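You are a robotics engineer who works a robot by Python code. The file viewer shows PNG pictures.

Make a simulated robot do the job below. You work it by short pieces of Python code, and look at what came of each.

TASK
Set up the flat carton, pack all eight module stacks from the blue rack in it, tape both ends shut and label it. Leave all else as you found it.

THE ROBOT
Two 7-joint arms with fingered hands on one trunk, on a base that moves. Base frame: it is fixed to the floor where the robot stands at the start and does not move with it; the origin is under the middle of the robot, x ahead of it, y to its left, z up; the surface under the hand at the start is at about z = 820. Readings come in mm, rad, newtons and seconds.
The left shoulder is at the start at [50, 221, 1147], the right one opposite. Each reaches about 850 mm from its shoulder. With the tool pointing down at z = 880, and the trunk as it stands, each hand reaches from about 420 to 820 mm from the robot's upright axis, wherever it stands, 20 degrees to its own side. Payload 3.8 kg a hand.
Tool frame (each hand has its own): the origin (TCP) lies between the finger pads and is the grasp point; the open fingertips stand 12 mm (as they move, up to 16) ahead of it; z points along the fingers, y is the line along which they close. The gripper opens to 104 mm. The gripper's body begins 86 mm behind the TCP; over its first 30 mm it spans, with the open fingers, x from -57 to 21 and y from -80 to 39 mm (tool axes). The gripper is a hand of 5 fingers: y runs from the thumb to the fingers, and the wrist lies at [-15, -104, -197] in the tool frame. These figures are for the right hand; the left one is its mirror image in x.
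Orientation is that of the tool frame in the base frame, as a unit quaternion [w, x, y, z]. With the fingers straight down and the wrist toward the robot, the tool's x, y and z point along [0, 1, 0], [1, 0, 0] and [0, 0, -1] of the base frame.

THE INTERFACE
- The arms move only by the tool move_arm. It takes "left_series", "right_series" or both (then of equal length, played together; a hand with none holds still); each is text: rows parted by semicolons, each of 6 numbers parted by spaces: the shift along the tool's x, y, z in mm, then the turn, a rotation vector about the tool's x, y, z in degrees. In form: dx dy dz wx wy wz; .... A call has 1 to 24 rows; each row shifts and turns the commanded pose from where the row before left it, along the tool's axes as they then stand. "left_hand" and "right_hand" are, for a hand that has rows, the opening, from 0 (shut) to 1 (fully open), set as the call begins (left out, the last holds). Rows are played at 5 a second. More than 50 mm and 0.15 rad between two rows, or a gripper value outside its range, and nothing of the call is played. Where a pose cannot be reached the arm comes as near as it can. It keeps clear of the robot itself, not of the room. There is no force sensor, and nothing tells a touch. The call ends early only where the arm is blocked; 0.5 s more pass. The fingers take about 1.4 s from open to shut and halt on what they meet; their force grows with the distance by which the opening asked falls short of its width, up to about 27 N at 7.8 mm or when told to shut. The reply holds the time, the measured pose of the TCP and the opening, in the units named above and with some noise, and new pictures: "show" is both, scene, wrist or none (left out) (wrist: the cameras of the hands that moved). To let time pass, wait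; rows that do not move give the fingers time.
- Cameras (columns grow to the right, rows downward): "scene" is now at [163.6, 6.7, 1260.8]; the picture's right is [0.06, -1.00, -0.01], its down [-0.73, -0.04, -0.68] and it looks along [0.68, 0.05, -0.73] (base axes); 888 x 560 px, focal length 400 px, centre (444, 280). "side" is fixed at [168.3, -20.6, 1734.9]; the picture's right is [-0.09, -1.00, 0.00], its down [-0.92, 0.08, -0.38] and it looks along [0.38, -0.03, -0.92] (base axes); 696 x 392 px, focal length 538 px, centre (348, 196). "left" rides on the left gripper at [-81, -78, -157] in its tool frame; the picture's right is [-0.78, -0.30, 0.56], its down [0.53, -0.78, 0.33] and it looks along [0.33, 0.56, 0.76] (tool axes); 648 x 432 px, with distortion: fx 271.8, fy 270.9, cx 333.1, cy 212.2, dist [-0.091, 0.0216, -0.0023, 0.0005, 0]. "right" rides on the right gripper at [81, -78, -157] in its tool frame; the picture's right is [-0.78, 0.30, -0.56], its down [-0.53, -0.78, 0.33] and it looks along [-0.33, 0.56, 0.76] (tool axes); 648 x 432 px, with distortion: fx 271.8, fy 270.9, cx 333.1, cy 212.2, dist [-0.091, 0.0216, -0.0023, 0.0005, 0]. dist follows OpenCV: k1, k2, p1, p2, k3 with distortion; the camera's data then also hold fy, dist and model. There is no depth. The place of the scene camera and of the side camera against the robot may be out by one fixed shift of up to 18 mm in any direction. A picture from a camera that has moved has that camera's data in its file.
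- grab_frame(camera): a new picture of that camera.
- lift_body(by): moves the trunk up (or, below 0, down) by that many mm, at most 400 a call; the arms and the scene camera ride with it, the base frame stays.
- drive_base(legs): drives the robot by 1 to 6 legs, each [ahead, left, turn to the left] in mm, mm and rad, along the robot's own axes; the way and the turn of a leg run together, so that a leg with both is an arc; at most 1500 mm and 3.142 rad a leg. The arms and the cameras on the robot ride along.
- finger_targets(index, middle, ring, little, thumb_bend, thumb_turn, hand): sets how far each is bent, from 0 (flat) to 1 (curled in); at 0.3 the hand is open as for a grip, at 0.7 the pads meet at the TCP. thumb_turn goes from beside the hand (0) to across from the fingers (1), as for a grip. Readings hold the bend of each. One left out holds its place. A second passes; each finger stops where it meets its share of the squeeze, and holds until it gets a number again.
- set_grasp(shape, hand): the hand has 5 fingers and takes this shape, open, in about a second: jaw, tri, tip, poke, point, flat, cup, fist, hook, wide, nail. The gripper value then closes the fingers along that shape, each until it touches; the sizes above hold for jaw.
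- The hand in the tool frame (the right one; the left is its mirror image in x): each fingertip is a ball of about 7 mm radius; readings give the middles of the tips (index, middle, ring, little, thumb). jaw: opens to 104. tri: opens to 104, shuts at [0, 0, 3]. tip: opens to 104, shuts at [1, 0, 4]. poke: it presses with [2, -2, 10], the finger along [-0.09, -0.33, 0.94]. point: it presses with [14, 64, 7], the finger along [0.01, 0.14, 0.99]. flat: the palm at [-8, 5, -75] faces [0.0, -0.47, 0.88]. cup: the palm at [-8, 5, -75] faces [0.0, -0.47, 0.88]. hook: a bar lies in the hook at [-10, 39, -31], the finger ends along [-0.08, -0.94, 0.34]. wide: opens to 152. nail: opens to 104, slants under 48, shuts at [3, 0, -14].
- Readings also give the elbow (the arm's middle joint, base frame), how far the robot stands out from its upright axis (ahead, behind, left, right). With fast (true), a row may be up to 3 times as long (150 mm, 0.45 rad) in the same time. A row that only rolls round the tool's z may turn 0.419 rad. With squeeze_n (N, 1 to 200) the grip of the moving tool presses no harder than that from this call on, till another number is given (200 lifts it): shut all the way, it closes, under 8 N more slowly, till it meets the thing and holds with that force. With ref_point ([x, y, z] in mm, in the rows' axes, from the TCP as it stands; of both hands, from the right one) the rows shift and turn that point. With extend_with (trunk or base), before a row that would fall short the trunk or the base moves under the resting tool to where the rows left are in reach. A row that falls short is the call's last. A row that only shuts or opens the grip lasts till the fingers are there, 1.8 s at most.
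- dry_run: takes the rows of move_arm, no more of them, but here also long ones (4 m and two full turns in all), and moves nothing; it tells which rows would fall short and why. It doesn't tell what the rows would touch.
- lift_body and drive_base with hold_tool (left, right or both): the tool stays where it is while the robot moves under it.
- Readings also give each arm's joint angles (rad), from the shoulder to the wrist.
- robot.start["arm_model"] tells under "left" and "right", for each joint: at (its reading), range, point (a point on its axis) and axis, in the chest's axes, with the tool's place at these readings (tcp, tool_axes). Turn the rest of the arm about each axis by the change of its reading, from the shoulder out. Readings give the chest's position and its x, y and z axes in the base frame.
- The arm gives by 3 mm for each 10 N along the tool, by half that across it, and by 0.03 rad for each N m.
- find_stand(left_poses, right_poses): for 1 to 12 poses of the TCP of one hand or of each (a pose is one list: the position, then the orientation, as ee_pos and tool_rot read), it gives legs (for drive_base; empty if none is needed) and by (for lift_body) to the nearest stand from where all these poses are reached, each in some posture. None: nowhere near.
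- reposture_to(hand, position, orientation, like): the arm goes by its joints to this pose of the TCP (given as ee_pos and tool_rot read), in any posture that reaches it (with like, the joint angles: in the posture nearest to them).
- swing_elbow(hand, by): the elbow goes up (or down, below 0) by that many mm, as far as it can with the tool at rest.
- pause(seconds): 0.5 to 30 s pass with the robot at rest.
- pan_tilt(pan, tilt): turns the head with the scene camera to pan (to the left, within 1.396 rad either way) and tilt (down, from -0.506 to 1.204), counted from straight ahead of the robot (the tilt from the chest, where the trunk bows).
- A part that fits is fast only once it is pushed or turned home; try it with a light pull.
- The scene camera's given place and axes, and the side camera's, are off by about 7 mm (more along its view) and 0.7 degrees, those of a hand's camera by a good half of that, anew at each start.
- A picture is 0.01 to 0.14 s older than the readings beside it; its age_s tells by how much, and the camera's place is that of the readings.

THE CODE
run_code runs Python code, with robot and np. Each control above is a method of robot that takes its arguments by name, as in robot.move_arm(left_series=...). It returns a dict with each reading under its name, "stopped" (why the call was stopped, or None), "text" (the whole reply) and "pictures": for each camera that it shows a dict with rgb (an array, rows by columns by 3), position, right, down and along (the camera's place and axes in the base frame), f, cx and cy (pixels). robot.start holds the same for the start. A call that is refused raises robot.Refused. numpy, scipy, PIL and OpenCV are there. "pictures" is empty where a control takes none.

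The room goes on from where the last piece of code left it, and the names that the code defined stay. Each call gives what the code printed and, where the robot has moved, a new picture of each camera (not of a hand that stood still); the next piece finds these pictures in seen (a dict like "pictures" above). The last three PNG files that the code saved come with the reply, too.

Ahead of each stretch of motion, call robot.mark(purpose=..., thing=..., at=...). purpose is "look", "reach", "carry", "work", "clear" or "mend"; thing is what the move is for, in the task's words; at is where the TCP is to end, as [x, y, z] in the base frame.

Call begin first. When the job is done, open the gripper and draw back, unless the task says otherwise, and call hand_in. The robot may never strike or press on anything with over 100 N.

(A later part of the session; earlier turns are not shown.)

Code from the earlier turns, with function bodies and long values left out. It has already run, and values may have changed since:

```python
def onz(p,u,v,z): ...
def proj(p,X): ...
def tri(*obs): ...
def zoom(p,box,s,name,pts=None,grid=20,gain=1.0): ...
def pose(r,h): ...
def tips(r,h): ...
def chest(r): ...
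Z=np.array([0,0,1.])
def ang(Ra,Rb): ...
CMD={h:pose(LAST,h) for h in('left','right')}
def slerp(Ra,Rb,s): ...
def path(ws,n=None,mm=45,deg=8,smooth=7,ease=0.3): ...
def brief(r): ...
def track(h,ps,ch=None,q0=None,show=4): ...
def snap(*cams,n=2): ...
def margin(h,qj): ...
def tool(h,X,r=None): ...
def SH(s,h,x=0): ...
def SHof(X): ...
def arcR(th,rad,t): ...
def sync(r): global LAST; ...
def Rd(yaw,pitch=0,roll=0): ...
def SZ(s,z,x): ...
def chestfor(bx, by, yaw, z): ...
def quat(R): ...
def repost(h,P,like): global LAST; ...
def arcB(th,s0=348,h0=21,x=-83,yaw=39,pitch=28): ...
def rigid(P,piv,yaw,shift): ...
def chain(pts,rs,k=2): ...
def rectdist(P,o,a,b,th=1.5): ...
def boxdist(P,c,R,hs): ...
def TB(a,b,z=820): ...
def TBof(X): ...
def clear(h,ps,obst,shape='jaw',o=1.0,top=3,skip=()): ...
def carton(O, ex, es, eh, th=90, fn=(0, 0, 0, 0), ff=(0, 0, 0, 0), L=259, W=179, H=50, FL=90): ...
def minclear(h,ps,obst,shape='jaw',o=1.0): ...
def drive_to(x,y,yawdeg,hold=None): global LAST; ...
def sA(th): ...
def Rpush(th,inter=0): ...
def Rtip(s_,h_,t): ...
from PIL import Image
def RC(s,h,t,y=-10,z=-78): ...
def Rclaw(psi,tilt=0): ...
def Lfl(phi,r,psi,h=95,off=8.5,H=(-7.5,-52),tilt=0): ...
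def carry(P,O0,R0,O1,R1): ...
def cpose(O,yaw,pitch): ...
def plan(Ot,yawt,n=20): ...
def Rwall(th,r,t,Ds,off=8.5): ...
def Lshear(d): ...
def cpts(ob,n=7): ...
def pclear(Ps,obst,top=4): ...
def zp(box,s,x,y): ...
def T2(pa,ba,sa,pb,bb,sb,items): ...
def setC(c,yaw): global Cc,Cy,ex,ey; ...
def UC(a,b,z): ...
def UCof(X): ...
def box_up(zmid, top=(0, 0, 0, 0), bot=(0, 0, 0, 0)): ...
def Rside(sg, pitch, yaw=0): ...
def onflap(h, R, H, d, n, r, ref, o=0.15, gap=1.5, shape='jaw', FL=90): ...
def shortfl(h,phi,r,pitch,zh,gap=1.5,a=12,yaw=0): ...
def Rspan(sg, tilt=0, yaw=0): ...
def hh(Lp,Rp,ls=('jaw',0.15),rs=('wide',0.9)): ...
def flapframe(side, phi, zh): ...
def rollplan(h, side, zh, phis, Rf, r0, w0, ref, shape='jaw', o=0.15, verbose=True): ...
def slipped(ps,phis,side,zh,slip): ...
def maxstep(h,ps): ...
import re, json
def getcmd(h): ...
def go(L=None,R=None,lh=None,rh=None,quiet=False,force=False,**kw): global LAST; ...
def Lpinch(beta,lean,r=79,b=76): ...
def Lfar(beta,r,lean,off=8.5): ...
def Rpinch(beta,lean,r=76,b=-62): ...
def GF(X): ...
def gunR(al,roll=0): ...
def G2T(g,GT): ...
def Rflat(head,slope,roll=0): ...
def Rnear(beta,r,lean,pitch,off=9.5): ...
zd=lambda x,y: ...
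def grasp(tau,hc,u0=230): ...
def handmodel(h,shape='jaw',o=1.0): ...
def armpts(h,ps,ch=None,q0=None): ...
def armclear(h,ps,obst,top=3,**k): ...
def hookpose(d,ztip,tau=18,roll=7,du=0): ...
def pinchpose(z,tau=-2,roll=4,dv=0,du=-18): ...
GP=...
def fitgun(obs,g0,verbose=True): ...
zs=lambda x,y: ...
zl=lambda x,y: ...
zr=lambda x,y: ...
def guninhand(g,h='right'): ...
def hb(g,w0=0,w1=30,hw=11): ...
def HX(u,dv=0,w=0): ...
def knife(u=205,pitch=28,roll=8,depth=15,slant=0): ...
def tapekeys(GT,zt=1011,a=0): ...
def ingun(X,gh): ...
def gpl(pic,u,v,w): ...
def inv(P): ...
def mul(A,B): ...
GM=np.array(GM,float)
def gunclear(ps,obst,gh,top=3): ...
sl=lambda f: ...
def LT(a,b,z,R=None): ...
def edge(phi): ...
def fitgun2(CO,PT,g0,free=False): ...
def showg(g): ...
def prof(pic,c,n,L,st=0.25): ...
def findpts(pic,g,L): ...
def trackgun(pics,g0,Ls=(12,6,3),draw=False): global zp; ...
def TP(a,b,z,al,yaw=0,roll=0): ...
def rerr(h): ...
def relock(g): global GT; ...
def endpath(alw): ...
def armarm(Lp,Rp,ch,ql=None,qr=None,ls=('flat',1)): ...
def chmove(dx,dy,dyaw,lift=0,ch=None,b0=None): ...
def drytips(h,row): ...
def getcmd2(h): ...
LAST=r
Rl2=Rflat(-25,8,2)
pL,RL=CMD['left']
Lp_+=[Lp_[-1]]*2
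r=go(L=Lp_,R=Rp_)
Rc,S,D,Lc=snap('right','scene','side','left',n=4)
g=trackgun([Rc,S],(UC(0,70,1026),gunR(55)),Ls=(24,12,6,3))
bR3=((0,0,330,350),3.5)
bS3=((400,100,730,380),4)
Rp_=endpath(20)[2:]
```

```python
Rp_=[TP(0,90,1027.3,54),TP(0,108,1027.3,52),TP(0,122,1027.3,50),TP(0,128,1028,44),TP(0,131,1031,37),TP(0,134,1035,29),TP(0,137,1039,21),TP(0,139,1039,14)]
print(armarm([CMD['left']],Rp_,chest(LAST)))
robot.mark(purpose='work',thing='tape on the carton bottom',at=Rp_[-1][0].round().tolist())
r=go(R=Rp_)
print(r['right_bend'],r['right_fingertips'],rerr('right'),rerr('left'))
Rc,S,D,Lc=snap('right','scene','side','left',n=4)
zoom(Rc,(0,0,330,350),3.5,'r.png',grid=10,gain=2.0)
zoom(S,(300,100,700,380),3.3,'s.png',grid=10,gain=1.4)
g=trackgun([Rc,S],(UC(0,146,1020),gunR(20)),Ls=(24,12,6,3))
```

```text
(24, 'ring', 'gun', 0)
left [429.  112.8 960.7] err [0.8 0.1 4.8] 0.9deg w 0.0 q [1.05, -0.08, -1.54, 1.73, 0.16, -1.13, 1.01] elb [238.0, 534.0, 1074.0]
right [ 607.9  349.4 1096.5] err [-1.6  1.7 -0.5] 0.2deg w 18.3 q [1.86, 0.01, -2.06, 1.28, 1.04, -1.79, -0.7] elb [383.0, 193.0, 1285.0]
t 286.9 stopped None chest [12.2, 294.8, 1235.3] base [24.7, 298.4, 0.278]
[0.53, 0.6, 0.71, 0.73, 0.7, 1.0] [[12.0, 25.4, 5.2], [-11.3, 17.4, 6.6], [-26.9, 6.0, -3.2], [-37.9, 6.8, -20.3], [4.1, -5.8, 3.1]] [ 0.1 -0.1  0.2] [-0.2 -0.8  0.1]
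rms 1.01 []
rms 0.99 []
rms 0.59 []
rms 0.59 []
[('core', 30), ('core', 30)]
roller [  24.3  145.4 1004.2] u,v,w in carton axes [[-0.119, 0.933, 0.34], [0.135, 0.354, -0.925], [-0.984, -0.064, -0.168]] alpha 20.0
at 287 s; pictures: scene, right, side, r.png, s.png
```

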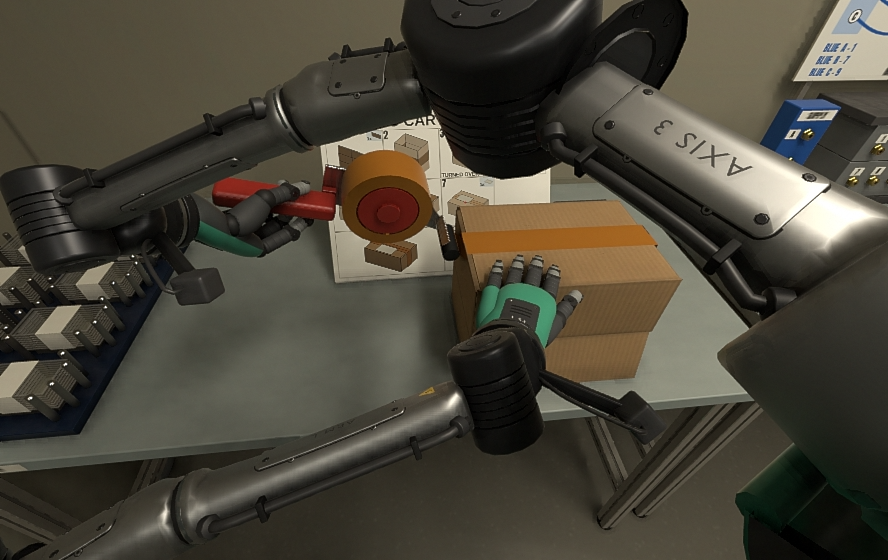

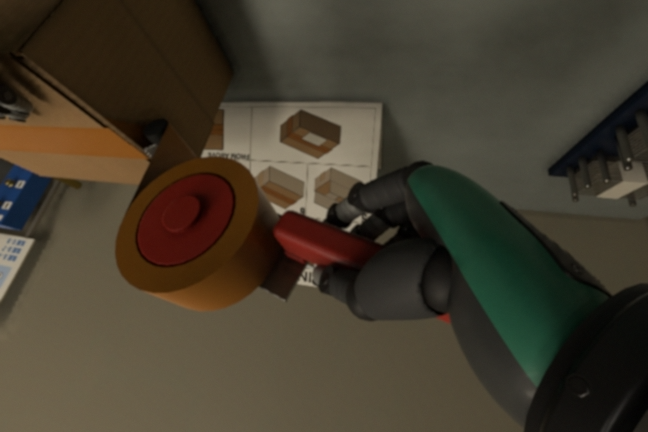

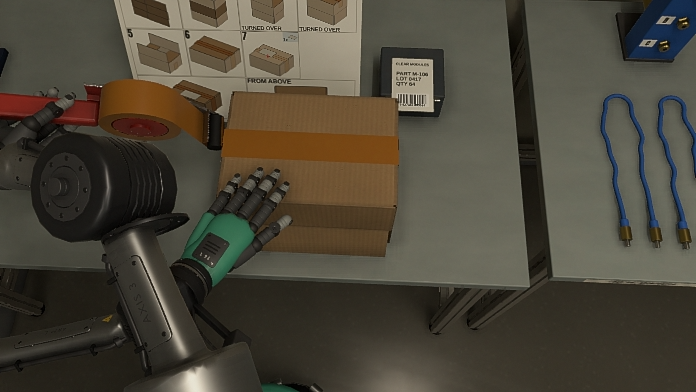

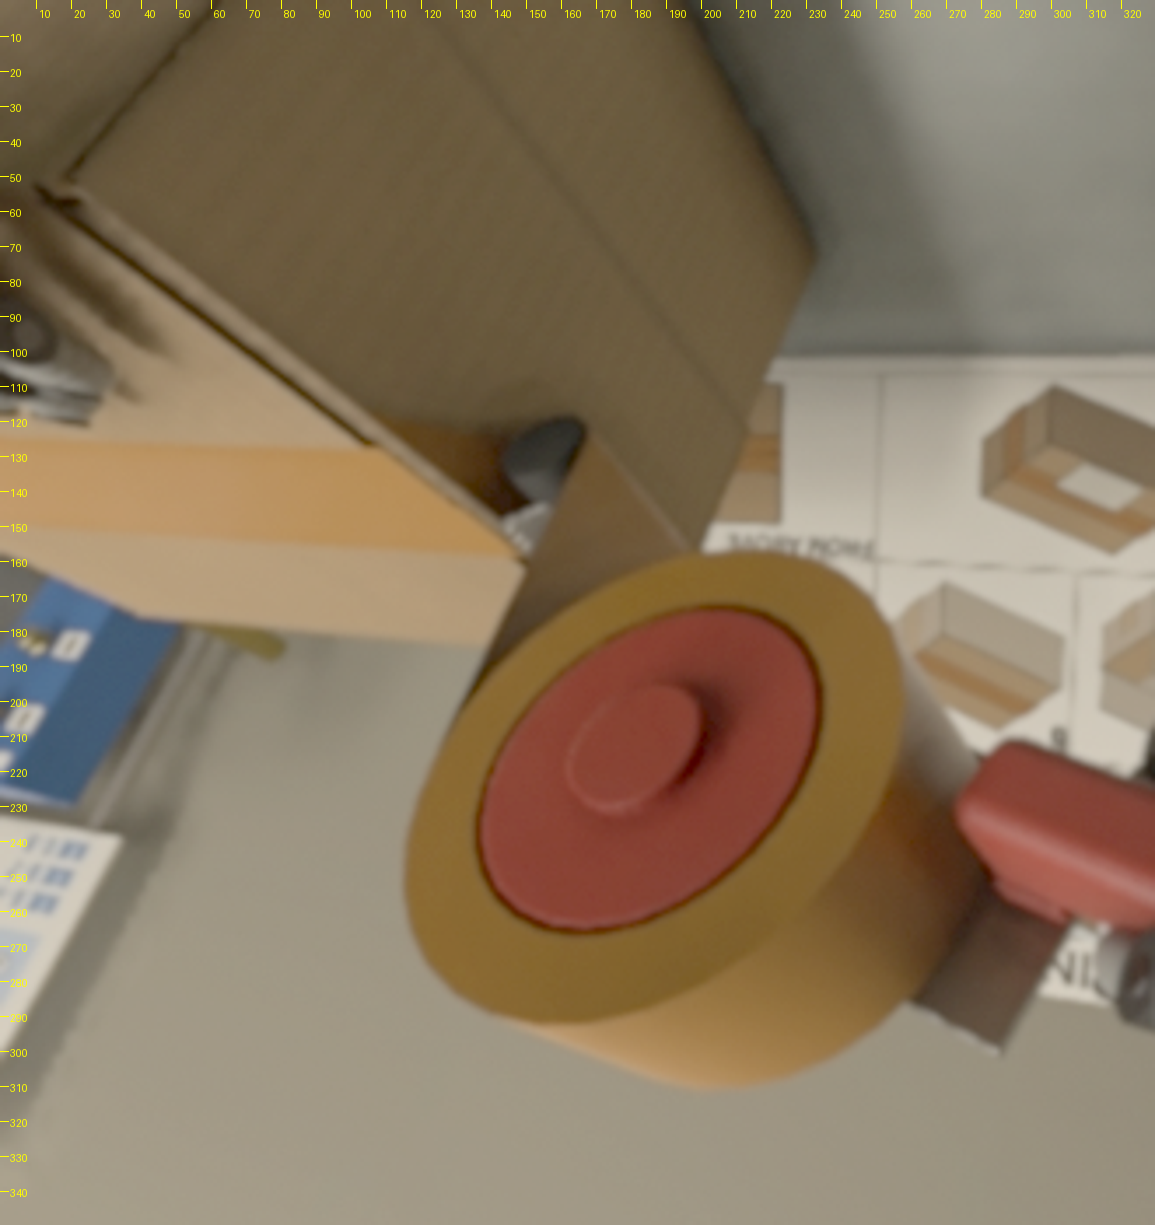

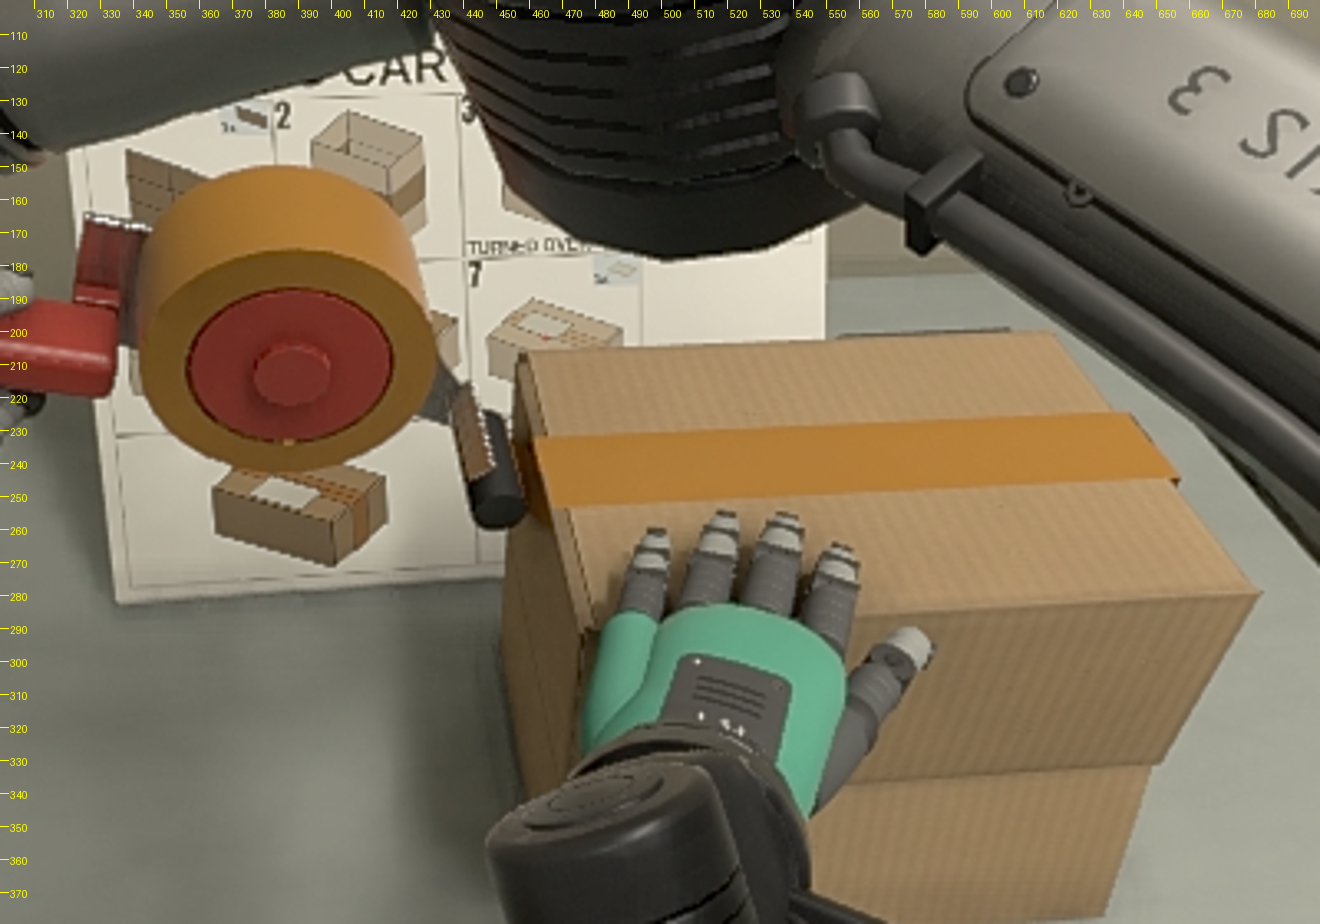

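```python
bS4=((300,100,700,380),3.3)
X,e=tri((Rc,*zp(*bR3,543,447)),(S,*zp(*bS4,497,510))); print('roller face',UCof(X),e)
zoom(D,(80,60,260,200),6,'d.png',grid=10,gain=1.6)
def trackgun(pics,g0,Ls=(12,6,3),PT=[]):
    g=g0
    for L in Ls:
        CO=[]
        for pic in pics:
            o=findpts(pic,g,L if pic['rgb'].shape[1]!=696 else max(3,L/2))
            for k in o:
                if len(o[k])>=3: CO.append((k,pic,((0,0,0,0),1),[(u+.5,v+.5) for u,v in o[k]]))
        g,s=fitgun2(CO,PT,g)
    print([(k,len(pp)) for k,_,_,pp in CO]); showg(g); return g
GP['roller']=(0,0,26)
PT=[('roller',(Rc,*zp(*bR3,543,447))),('roller',(S,*zp(*bS4,497,510)))]*3
g=trackgun([Rc,S,D],g,Ls=(8,4,3),PT=PT)
```

```text
roller face [ -0.9 151.  992.6] [0.1, 0.1]
rms 0.78 []
rms 0.8 []
rms 0.81 []
[('core', 30), ('core', 30), ('roller', 7), ('core', 29), ('roller', 6)]
roller [ 23.9 152.7 997.2] u,v,w in carton axes [[-0.123, 0.9, 0.419], [0.137, 0.433, -0.891], [-0.983, -0.052, -0.176]] alpha 24.9
at 287 s; pictures: d.png
```

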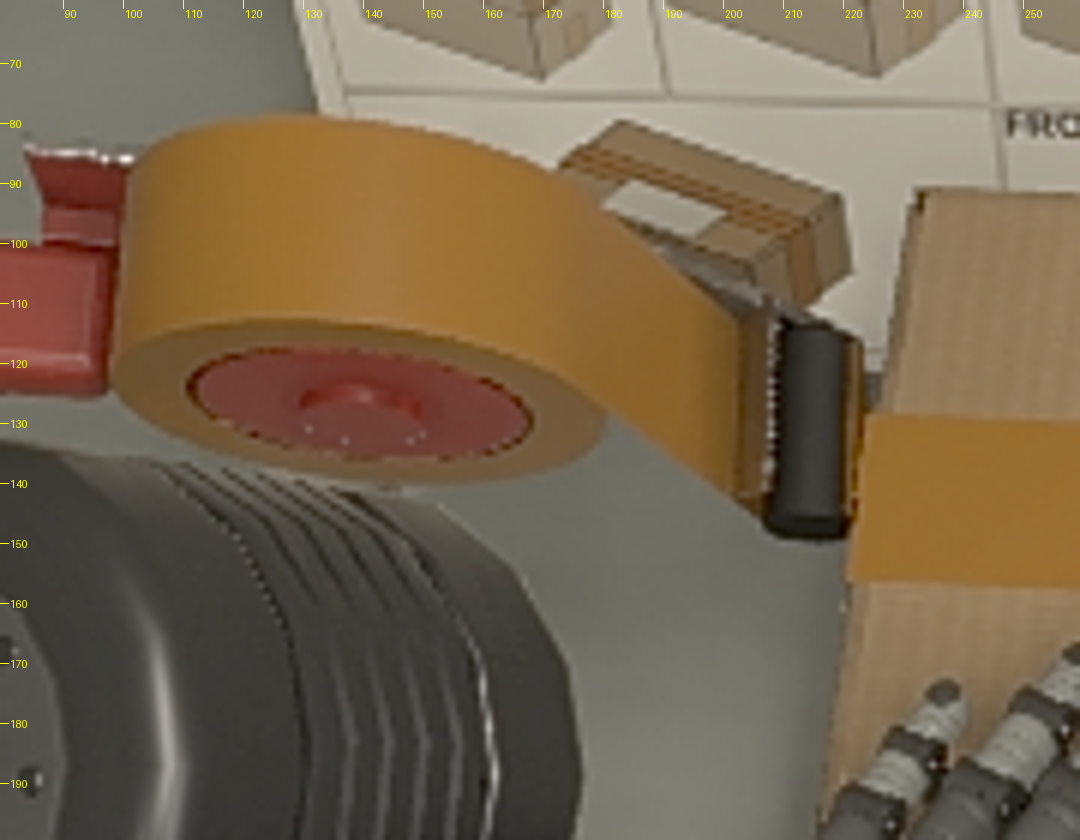

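```python
relock(g); gh=guninhand(g)
Rp_=[TP(16,150,999,23,2,-7),TP(7,147,1000,20,1,-3),TP(0,144,1000,18,0,0),TP(-2,140,1002,16,0,1),TP(-3,137,1002,15,0,2),TP(-3,137,990,15,0,2)]
print(maxstep('right',Rp_),track('right',Rp_,show=5)[1:],armarm([CMD['left']],Rp_,chest(LAST)))
r=go(R=Rp_)
print(r['right_bend'],r['right_fingertips'],rerr('right'),rerr('left'))
Rc,S,D,Lc=snap('right','scene','side','left',n=4)
zoom(Rc,(0,0,330,350),3.5,'r.png',grid=10,gain=2.0)
zoom(S,(300,100,700,380),3.3,'s.png',grid=10,gain=1.8)
g=trackgun([Rc,S,D],(UC(0,144,982),gunR(18)),Ls=(24,12,6,3))
```

```text
right 0 [ 611.3  348.9 1092.2] [1.83, -0.02, -2.05, 1.19, 1.07, -1.8, -0.78] e 0 0 elb [ 380.  203. 1278.] wr [ 471.  502. 1174.]
right 5 [ 612.2  347.  1055.5] [1.71, -0.1, -2.05, 0.97, 1.1, -1.84, -0.97] e 0 0 elb [ 373.  227. 1243.] wr [ 493.  516. 1141.]
(np.float64(12.0), np.float64(5.1)) (np.float64(0.004463795039067636), np.float64(0.16156941045523943)) (25, 'wrist', 'arm2', 5)
left [428.6 112.8 960.8] err [0.4 0.1 4.9] 1.0deg w 96.0 q [1.07, -0.08, -1.55, 1.74, 0.17, -1.13, 1.02] elb [238.0, 536.0, 1074.0]
right [ 611.1  349.7 1055.3] err [-1.1  2.7 -0.2] 0.5deg w 18.9 q [1.66, -0.07, -1.92, 0.98, 0.96, -1.9, -1.0] elb [380.0, 220.0, 1224.0]
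t 288.9 stopped None chest [13.1, 293.9, 1232.1] base [24.7, 298.3, 0.278]
[0.53, 0.62, 0.71, 0.75, 0.7, 1.0] [[11.6, 25.8, 6.5], [-10.9, 14.7, 5.5], [-26.9, 6.0, -3.2], [-37.9, 1.0, -23.9], [3.5, -7.3, 3.4]] [ 0.4  0.3 -0. ] [-0.3 -0.9 -0.3]
rms 3.73 []
rms 1.96 []
rms 1.18 []
rms 0.91 []
[('core', 30), ('core', 21), ('roller', 7), ('core', 30)]
roller [  3.8 143.4 978.5] u,v,w in carton axes [[-0.026, 0.942, 0.335], [-0.052, 0.333, -0.941], [-0.998, -0.042, 0.04]] alpha 19.6
at 289 s; pictures: scene, right, left, side, r.png, s.png
```

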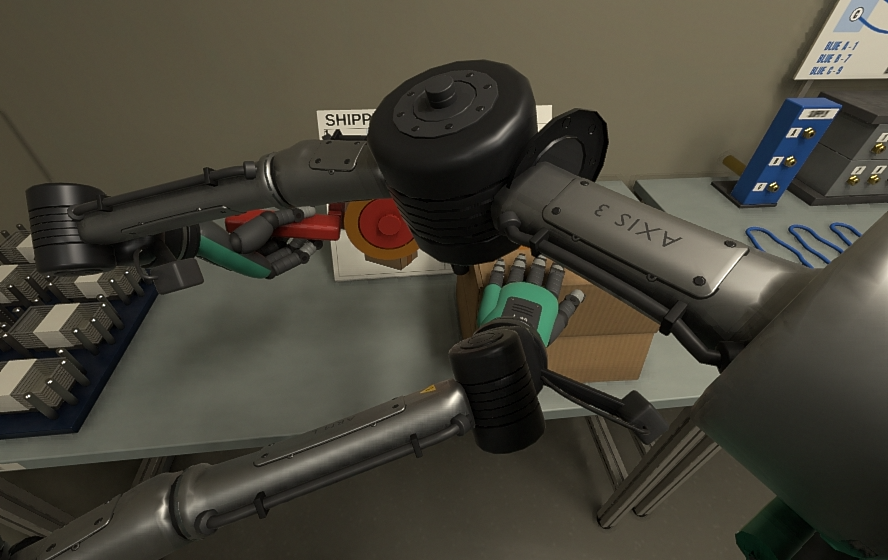

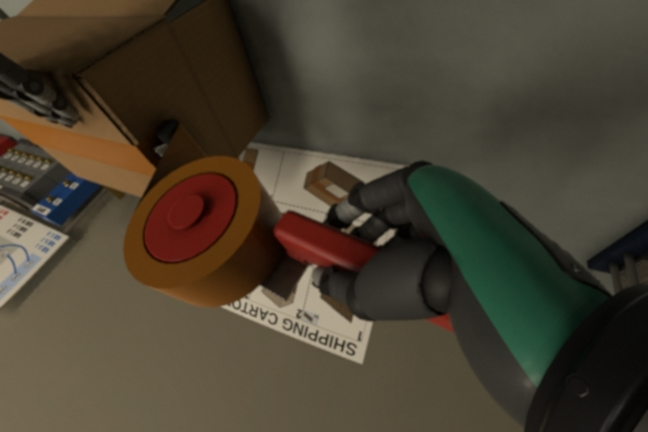

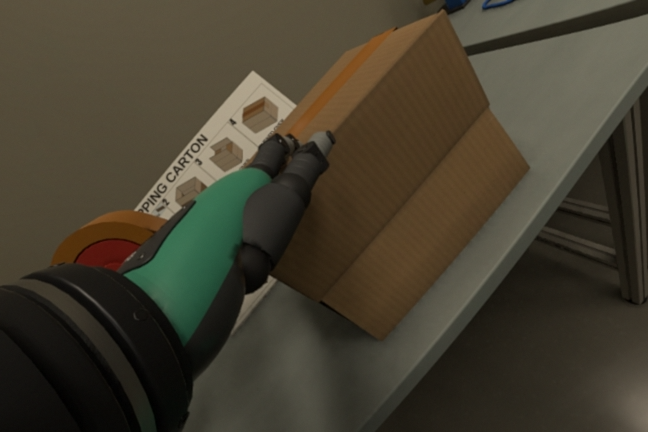

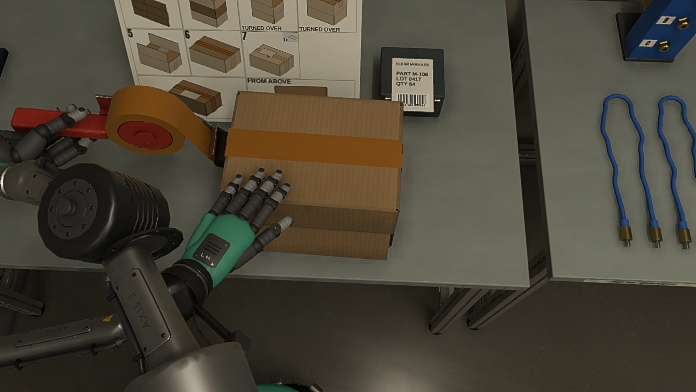

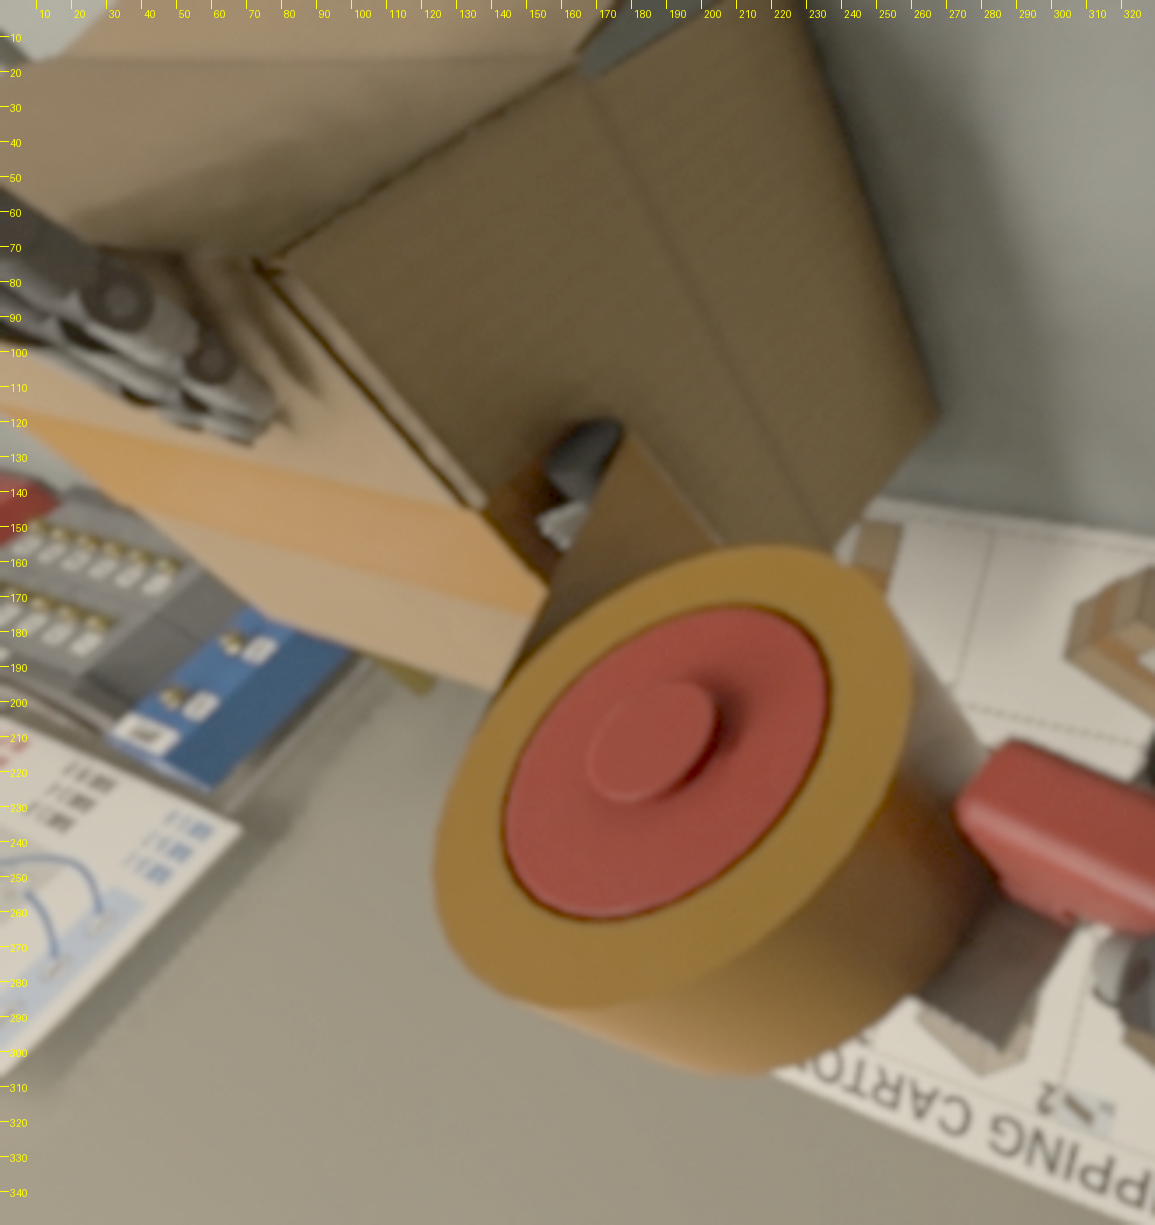

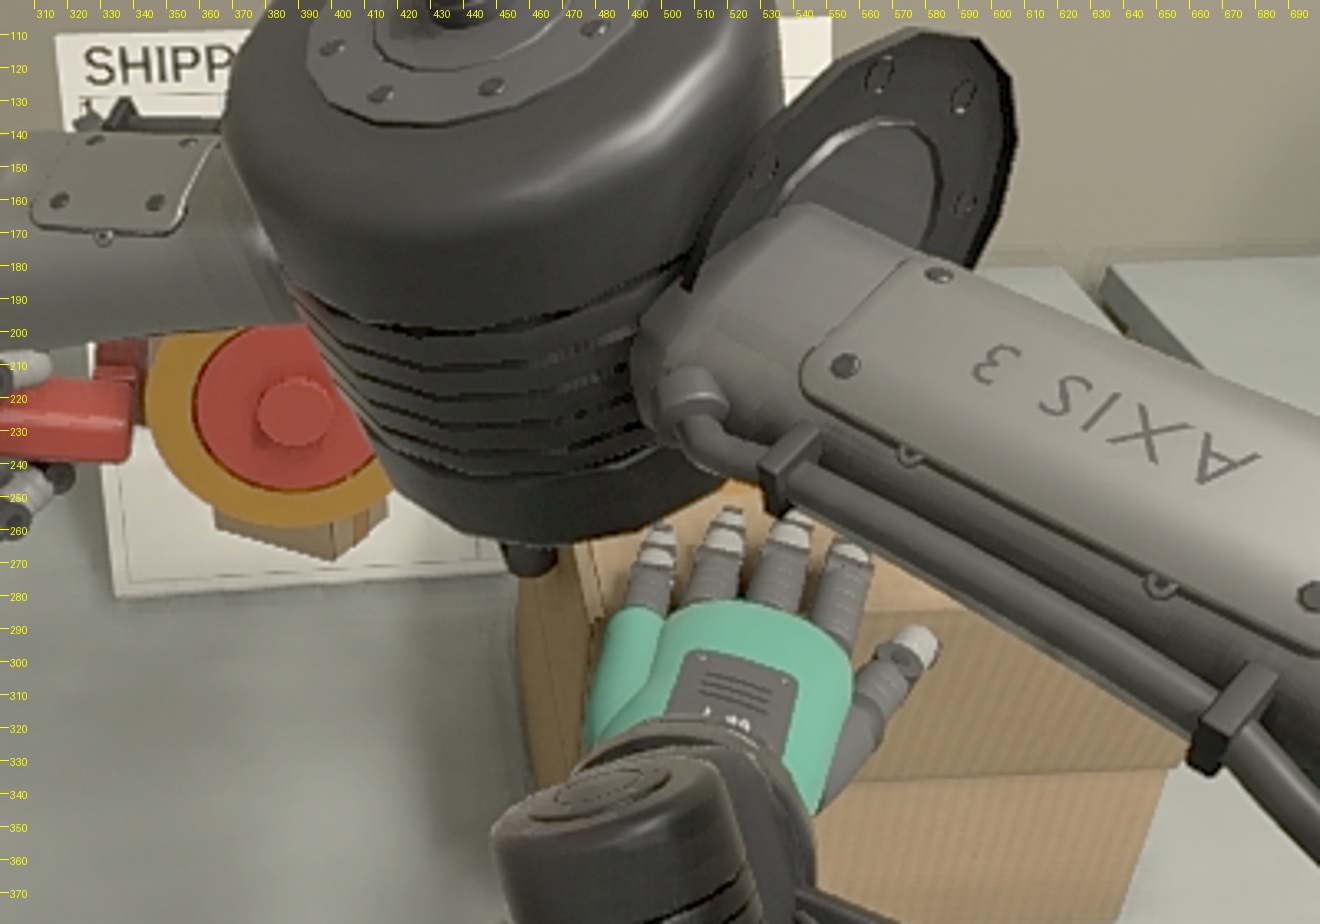

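```python
Rp_=[TP(-4,136,980,15.5,0,1),TP(-5,135,970,16,0,0)]
r=go(R=Rp_)
print(r['right_bend'],r['right_fingertips'],rerr('right'),rerr('left'))
Rc,S,D,Lc=snap('right','scene','side','left',n=6)
zoom(Rc,(60,40,280,220),5,'r.png',grid=10,gain=2.6)
zoom(D,(80,60,420,280),3.5,'d.png',grid=10,gain=1.6)
g=trackgun([Rc,D],(g[0]-Z*20,g[1]),Ls=(12,6,3))
```

```text
left [428.2 112.6 961.3] err [-0.  -0.1  5.4] 1.0deg w 96.0 q [1.06, -0.08, -1.55, 1.73, 0.17, -1.12, 1.02] elb [239.0, 538.0, 1078.0]
right [ 607.1  347.  1039.7] err [-0.4  2.6  0.4] 0.5deg w 18.9 q [1.6, -0.05, -1.9, 1.01, 0.89, -1.9, -0.95] elb [379.0, 215.0, 1212.0]
t 289.9 stopped None chest [13.4, 293.8, 1233.9] base [24.7, 298.4, 0.28]
[0.53, 0.62, 0.71, 0.75, 0.7, 1.0] [[11.6, 25.8, 6.5], [-10.9, 14.7, 5.5], [-26.9, 6.0, -3.2], [-37.9, 1.0, -23.9], [3.5, -7.3, 3.4]] [0.4 0.2 0.1] [-0.3 -0.9 -0.3]
rms 0.36 []
rms 0.4 []
rms 0.39 []
[('core', 30), ('core', 30)]
roller [  1.3 140.1 961.3] u,v,w in carton axes [[-0.043, 0.944, 0.327], [-0.034, 0.326, -0.945], [-0.998, -0.052, 0.018]] alpha 19.1
at 290 s; pictures: scene, right, side, r.png, d.png
```

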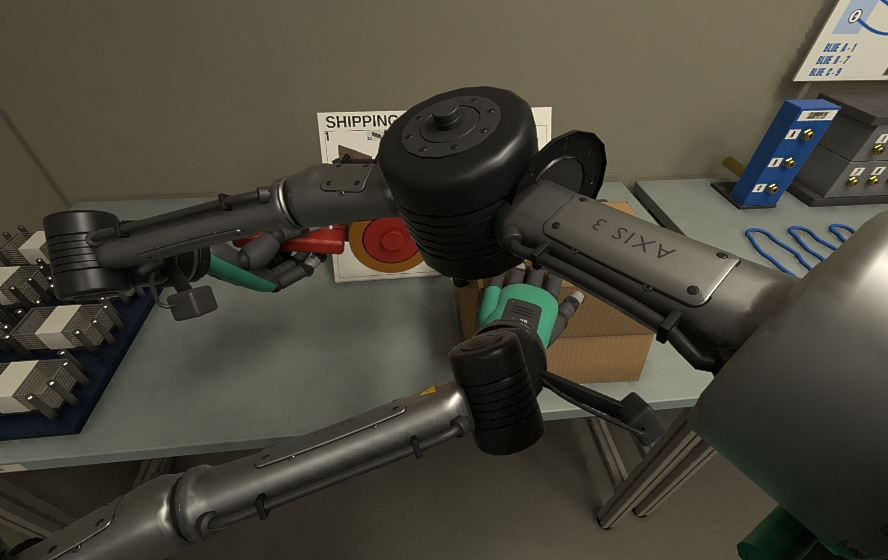

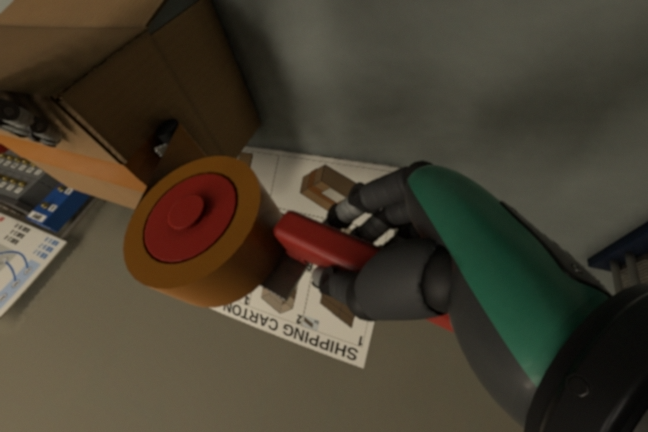

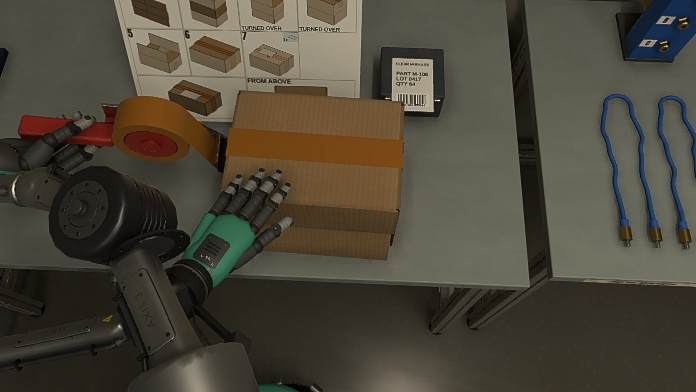

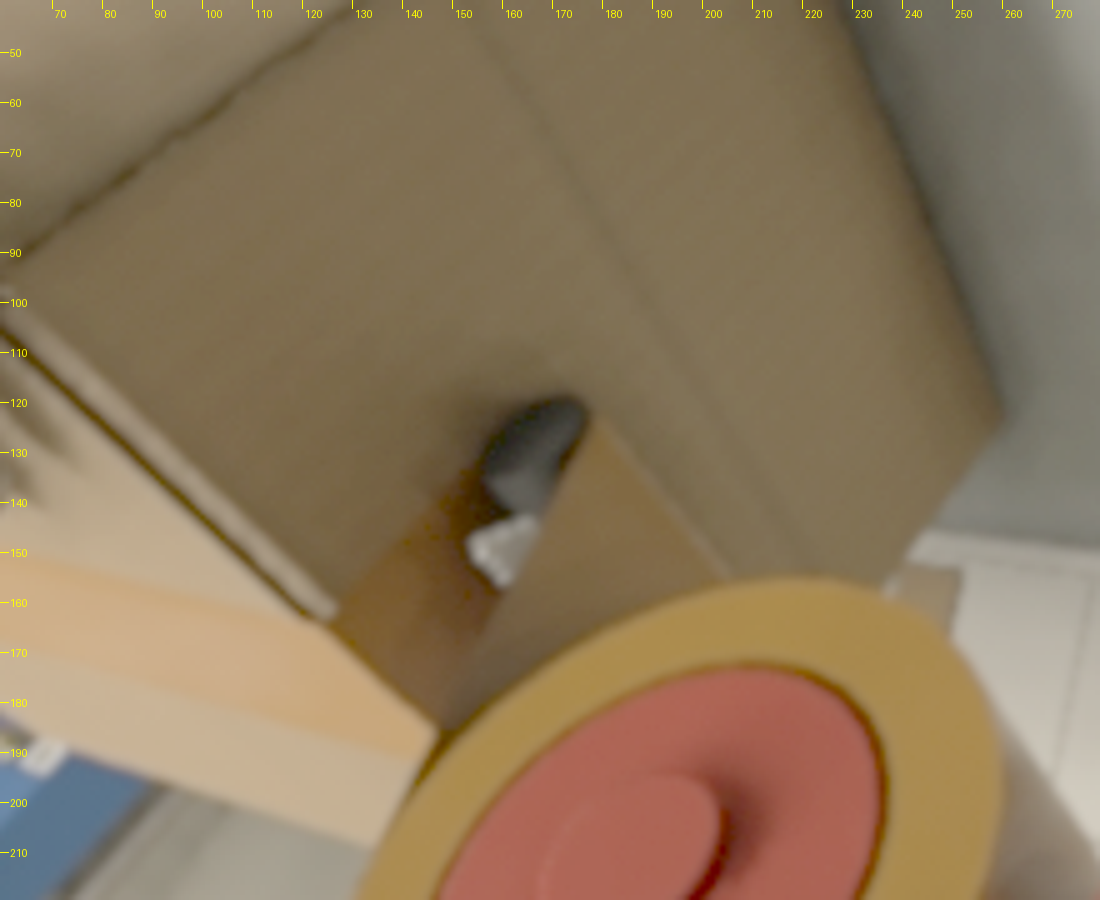

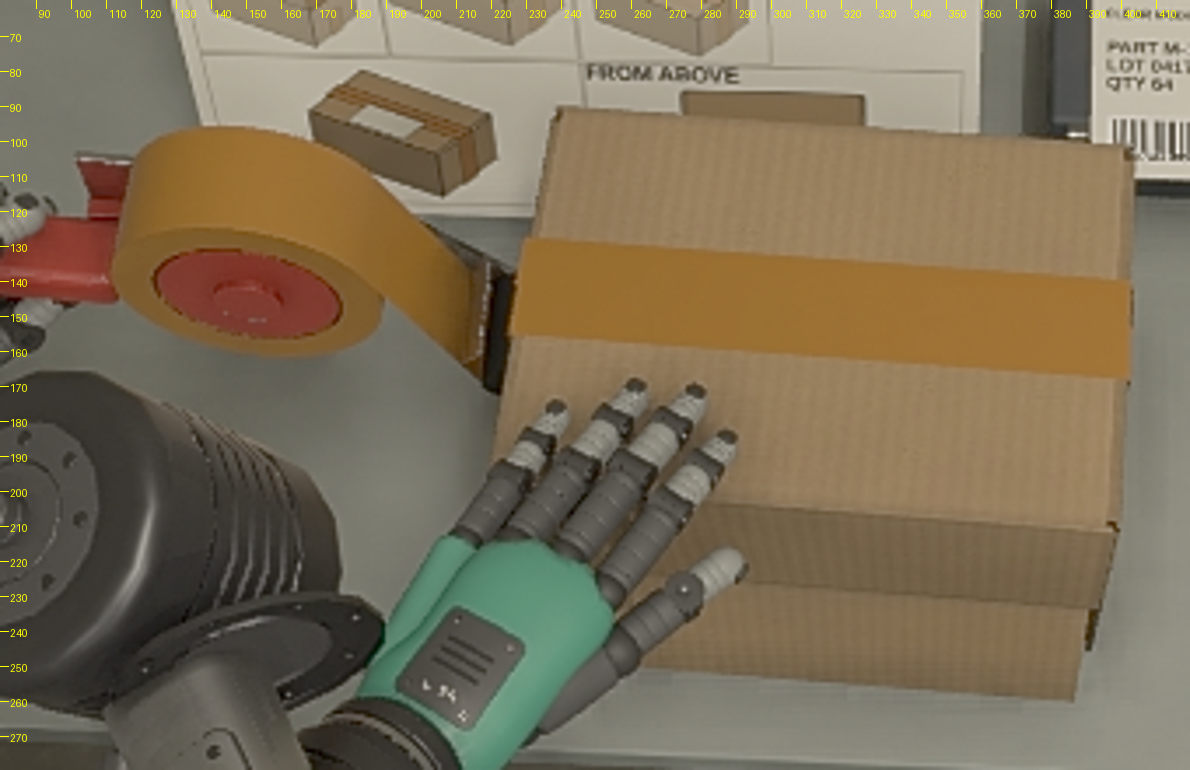

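```python
import inspect
ps_,pd_,pr_,pl_=snap('scene','side','right','left',n=3)
Image.fromarray(ps_['rgb']).save('a.png'); Image.fromarray(pd_['rgb']).resize((1392,784),Image.BICUBIC).save('b.png'); Image.fromarray(pr_['rgb']).resize((1296,864),Image.BICUBIC).save('c.png')
print(LAST['text'])
print(GM.shape); print(GM.round(1).tolist()[:200])
```

```text
time_s: 289.9
left_ee_pos: [428.2, 112.6, 961.3]
left_tool_rot: [0.152, 0.867, 0.464, 0.103]
left_width: 96.0
left_shape: flat
left_bend: [0.0, 0.0, 0.0, 0.0, 0.32, 0.0]
left_fingertips: [[-12.0, 96.6, -24.9], [11.1, 106.3, -20.3], [33.2, 98.3, -24.6], [55.0, 75.4, -37.1], [-41.0, 56.9, -47.2]]
left_joint angles: [1.063, -0.077, -1.553, 1.731, 0.169, -1.124, 1.019]
left_elbow: [239.0, 537.9, 1078.2]
right_ee_pos: [607.1, 347.0, 1039.7]
right_tool_rot: [-0.26, 0.223, -0.632, 0.695]
right_width: 18.9
right_shape: fingers
right_bend: [0.53, 0.62, 0.71, 0.75, 0.7, 1.0]
right_fingertips: [[11.6, 25.8, 6.5], [-10.9, 14.7, 5.5], [-26.9, 6.0, -3.2], [-37.9, 1.0, -23.9], [3.5, -7.3, 3.4]]
right_joint angles: [1.604, -0.049, -1.901, 1.014, 0.894, -1.901, -0.949]
right_elbow: [378.6, 215.0, 1211.9]
right joints allow a turn about the tool's z of: [1.92, -0.349]
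trunk travel left (down, up): [-306.0, 151.0]
robot x, y, heading: [24.7, 298.4, 0.28]
stands out: [609.0, 352.0, 339.0, 373.0]
chest position: [13.4, 293.8, 1233.9]
chest axes: [[0.9587, 0.2776, -0.0618], [-0.2782, 0.9605, -0.0006], [0.0592, 0.0177, 0.9981]]
head pan, tilt: [-0.518, 0.702]
(91, 4)
[[0.0, 0.0, -18.0, 11.0], [0.0, 0.0, -6.0, 11.0], [0.0, 0.0, 6.0, 11.0], [0.0, 0.0, 18.0, 11.0], [14.0, -20.0, -22.0, 5.0], [14.0, -20.0, 0.0, 5.0], [14.0, -20.0, 22.0, 5.0], [151.0, -44.0, -15.0, 13.0], [151.0, -44.0, 0.0, 13.0], [151.0, -44.0, 15.0, 13.0], [148.4, -29.3, -15.0, 13.0], [148.4, -29.3, 0.0, 13.0], [148.4, -29.3, 15.0, 13.0], [140.9, -16.4, -15.0, 13.0], [140.9, -16.4, 0.0, 13.0], [140.9, -16.4, 15.0, 13.0], [129.5, -6.8, -15.0, 13.0], [129.5, -6.8, 0.0, 13.0], [129.5, -6.8, 15.0, 13.0], [115.5, -1.7, -15.0, 13.0], [115.5, -1.7, 0.0, 13.0], [115.5, -1.7, 15.0, 13.0], [100.5, -1.7, -15.0, 13.0], [100.5, -1.7, 0.0, 13.0], [100.5, -1.7, 15.0, 13.0], [86.5, -6.8, -15.0, 13.0], [86.5, -6.8, 0.0, 13.0], [86.5, -6.8, 15.0, 13.0], [75.1, -16.4, -15.0, 13.0], [75.1, -16.4, 0.0, 13.0], [75.1, -16.4, 15.0, 13.0], [67.6, -29.3, -15.0, 13.0], [67.6, -29.3, 0.0, 13.0], [67.6, -29.3, 15.0, 13.0], [65.0, -44.0, -15.0, 13.0], [65.0, -44.0, 0.0, 13.0], [65.0, -44.0, 15.0, 13.0], [67.6, -58.7, -15.0, 13.0], [67.6, -58.7, 0.0, 13.0], [67.6, -58.7, 15.0, 13.0], [75.1, -71.6, -15.0, 13.0], [75.1, -71.6, 0.0, 13.0], [75.1, -71.6, 15.0, 13.0], [86.5, -81.2, -15.0, 13.0], [86.5, -81.2, 0.0, 13.0], [86.5, -81.2, 15.0, 13.0], [100.5, -86.3, -15.0, 13.0], [100.5, -86.3, 0.0, 13.0], [100.5, -86.3, 15.0, 13.0], [115.5, -86.3, -15.0, 13.0], [115.5, -86.3, 0.0, 13.0], [115.5, -86.3, 15.0, 13.0], [129.5, -81.2, -15.0, 13.0], [129.5, -81.2, 0.0, 13.0], [129.5, -81.2, 15.0, 13.0], [140.9, -71.6,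 -15.0, 13.0], [140.9, -71.6, 0.0, 13.0], [140.9, -71.6, 15.0, 13.0], [148.4, -58.7, -15.0, 13.0], [148.4, -58.7, 0.0, 13.0], [148.4, -58.7, 15.0, 13.0], [20.0, 4.0, -28.0, 4.0], [20.0, -20.0, -28.0, 4.0], [40.0, 4.0, -28.0, 4.0], [40.0, -20.0, -28.0, 4.0], [60.0, 4.0, -28.0, 4.0], [60.0, -20.0, -28.0, 4.0], [80.0, 4.0, -28.0, 4.0], [80.0, -20.0, -28.0, 4.0], [80.0, -44.0, -28.0, 4.0], [100.0, 4.0, -28.0, 4.0], [100.0, -20.0, -28.0, 4.0], [100.0, -44.0, -28.0, 4.0], [120.0, 4.0, -28.0, 4.0], [120.0, -20.0, -28.0, 4.0], [120.0, -44.0, -28.0, 4.0], [140.0, 4.0, -28.0, 4.0], [140.0, -20.0, -28.0, 4.0], [140.0, -44.0, -28.0, 4.0], [160.0, 4.0, -28.0, 4.0], [160.0, -20.0, -28.0, 4.0], [160.0, -44.0, -28.0, 4.0], [180.0, 4.0, -28.0, 4.0], [180.0, -20.0, -28.0, 4.0], [180.0, -44.0, -28.0, 4.0], [180.4, -6.5, 0.0, 17.0], [200.3, -3.9, 0.0, 17.0], [220.1, -1.3, 0.0, 17.0], [239.9, 1.3, 0.0, 17.0], [259.7, 3.9, 0.0, 17.0], [279.6, 6.5, 0.0, 17.0]]
at 290 s; pictures: a.png, b.png, c.png
```

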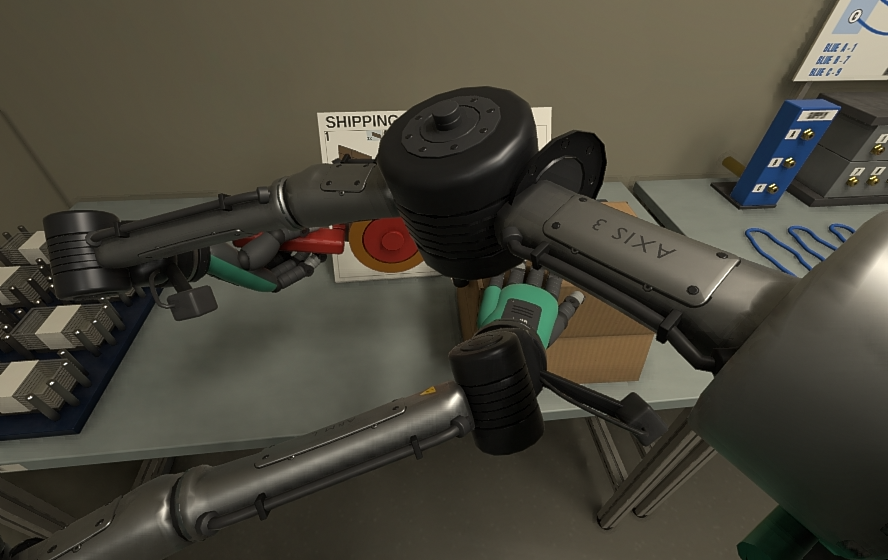

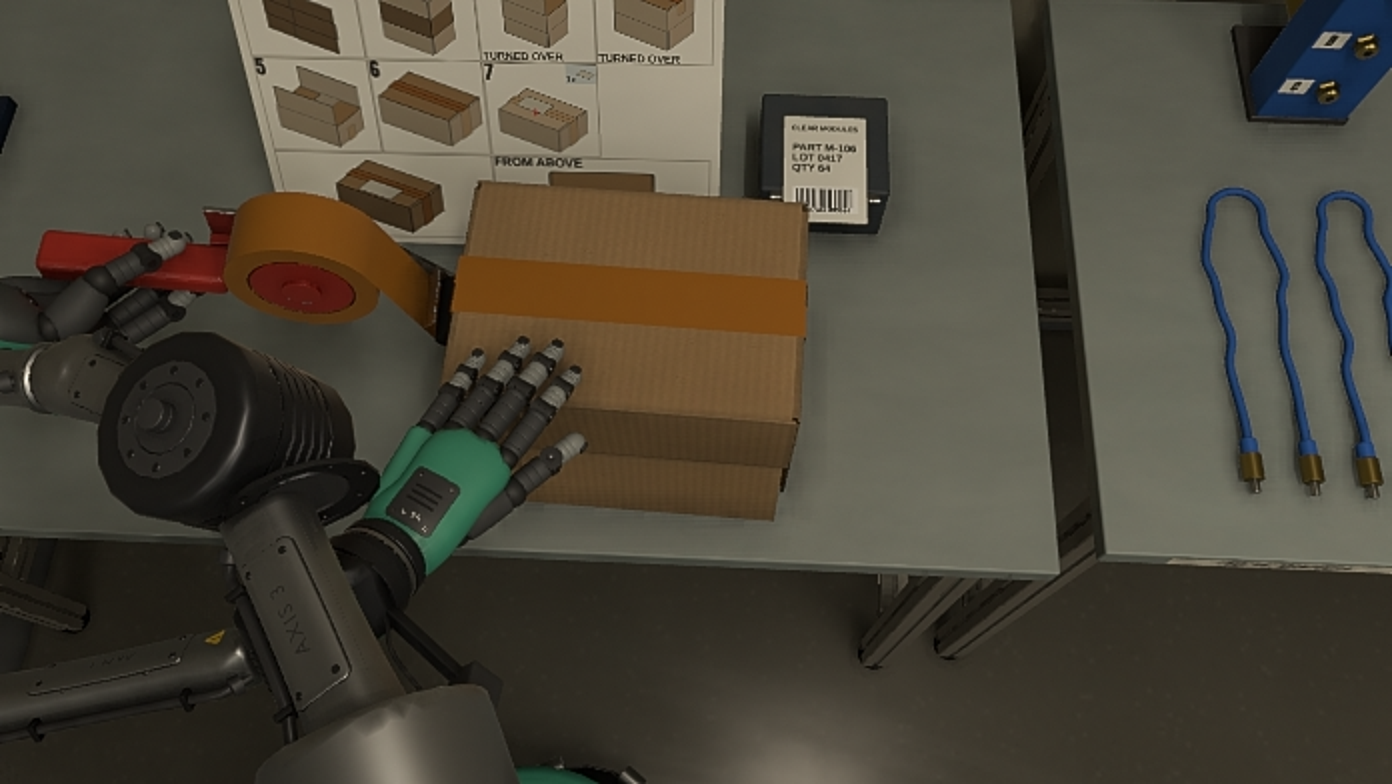

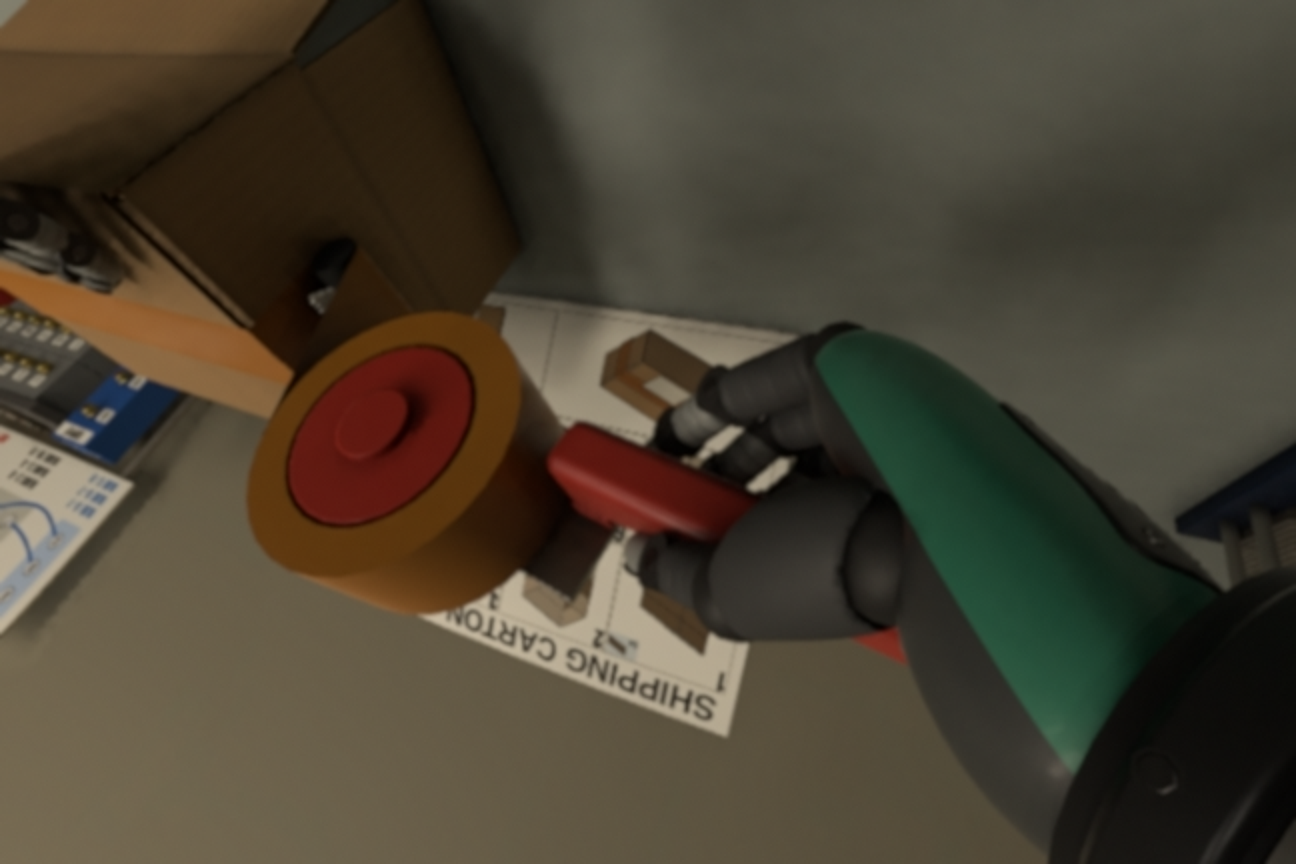

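```python
cs=[UC(a,b,1011) for a in(-93.5,93.5) for b in(-132.5,132.5)]
zoom(pd_,(190,70,430,280),5,'a.png',pts=[proj(pd_,c) for c in cs],gain=1.4)
zoom(pr_,(40,60,280,260),5,'b.png',pts=[proj(pr_,c) for c in cs],gain=2.0)
Image.fromarray(np.clip(255*(pl_['rgb']/255.)**(1/1.5),0,255).astype(np.uint8)).resize((1296,864),Image.BICUBIC).save('c.png')
g1=trackgun([pr_,pd_],g)
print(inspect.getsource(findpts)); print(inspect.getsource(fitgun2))
```

```text
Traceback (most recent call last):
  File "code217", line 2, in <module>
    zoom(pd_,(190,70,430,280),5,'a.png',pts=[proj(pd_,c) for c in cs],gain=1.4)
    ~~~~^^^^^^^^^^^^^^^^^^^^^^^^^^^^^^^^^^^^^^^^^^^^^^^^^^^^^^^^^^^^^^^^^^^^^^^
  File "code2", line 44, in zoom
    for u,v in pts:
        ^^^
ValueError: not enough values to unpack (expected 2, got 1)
at 290 s; pictures: none, as the robot has not moved
```

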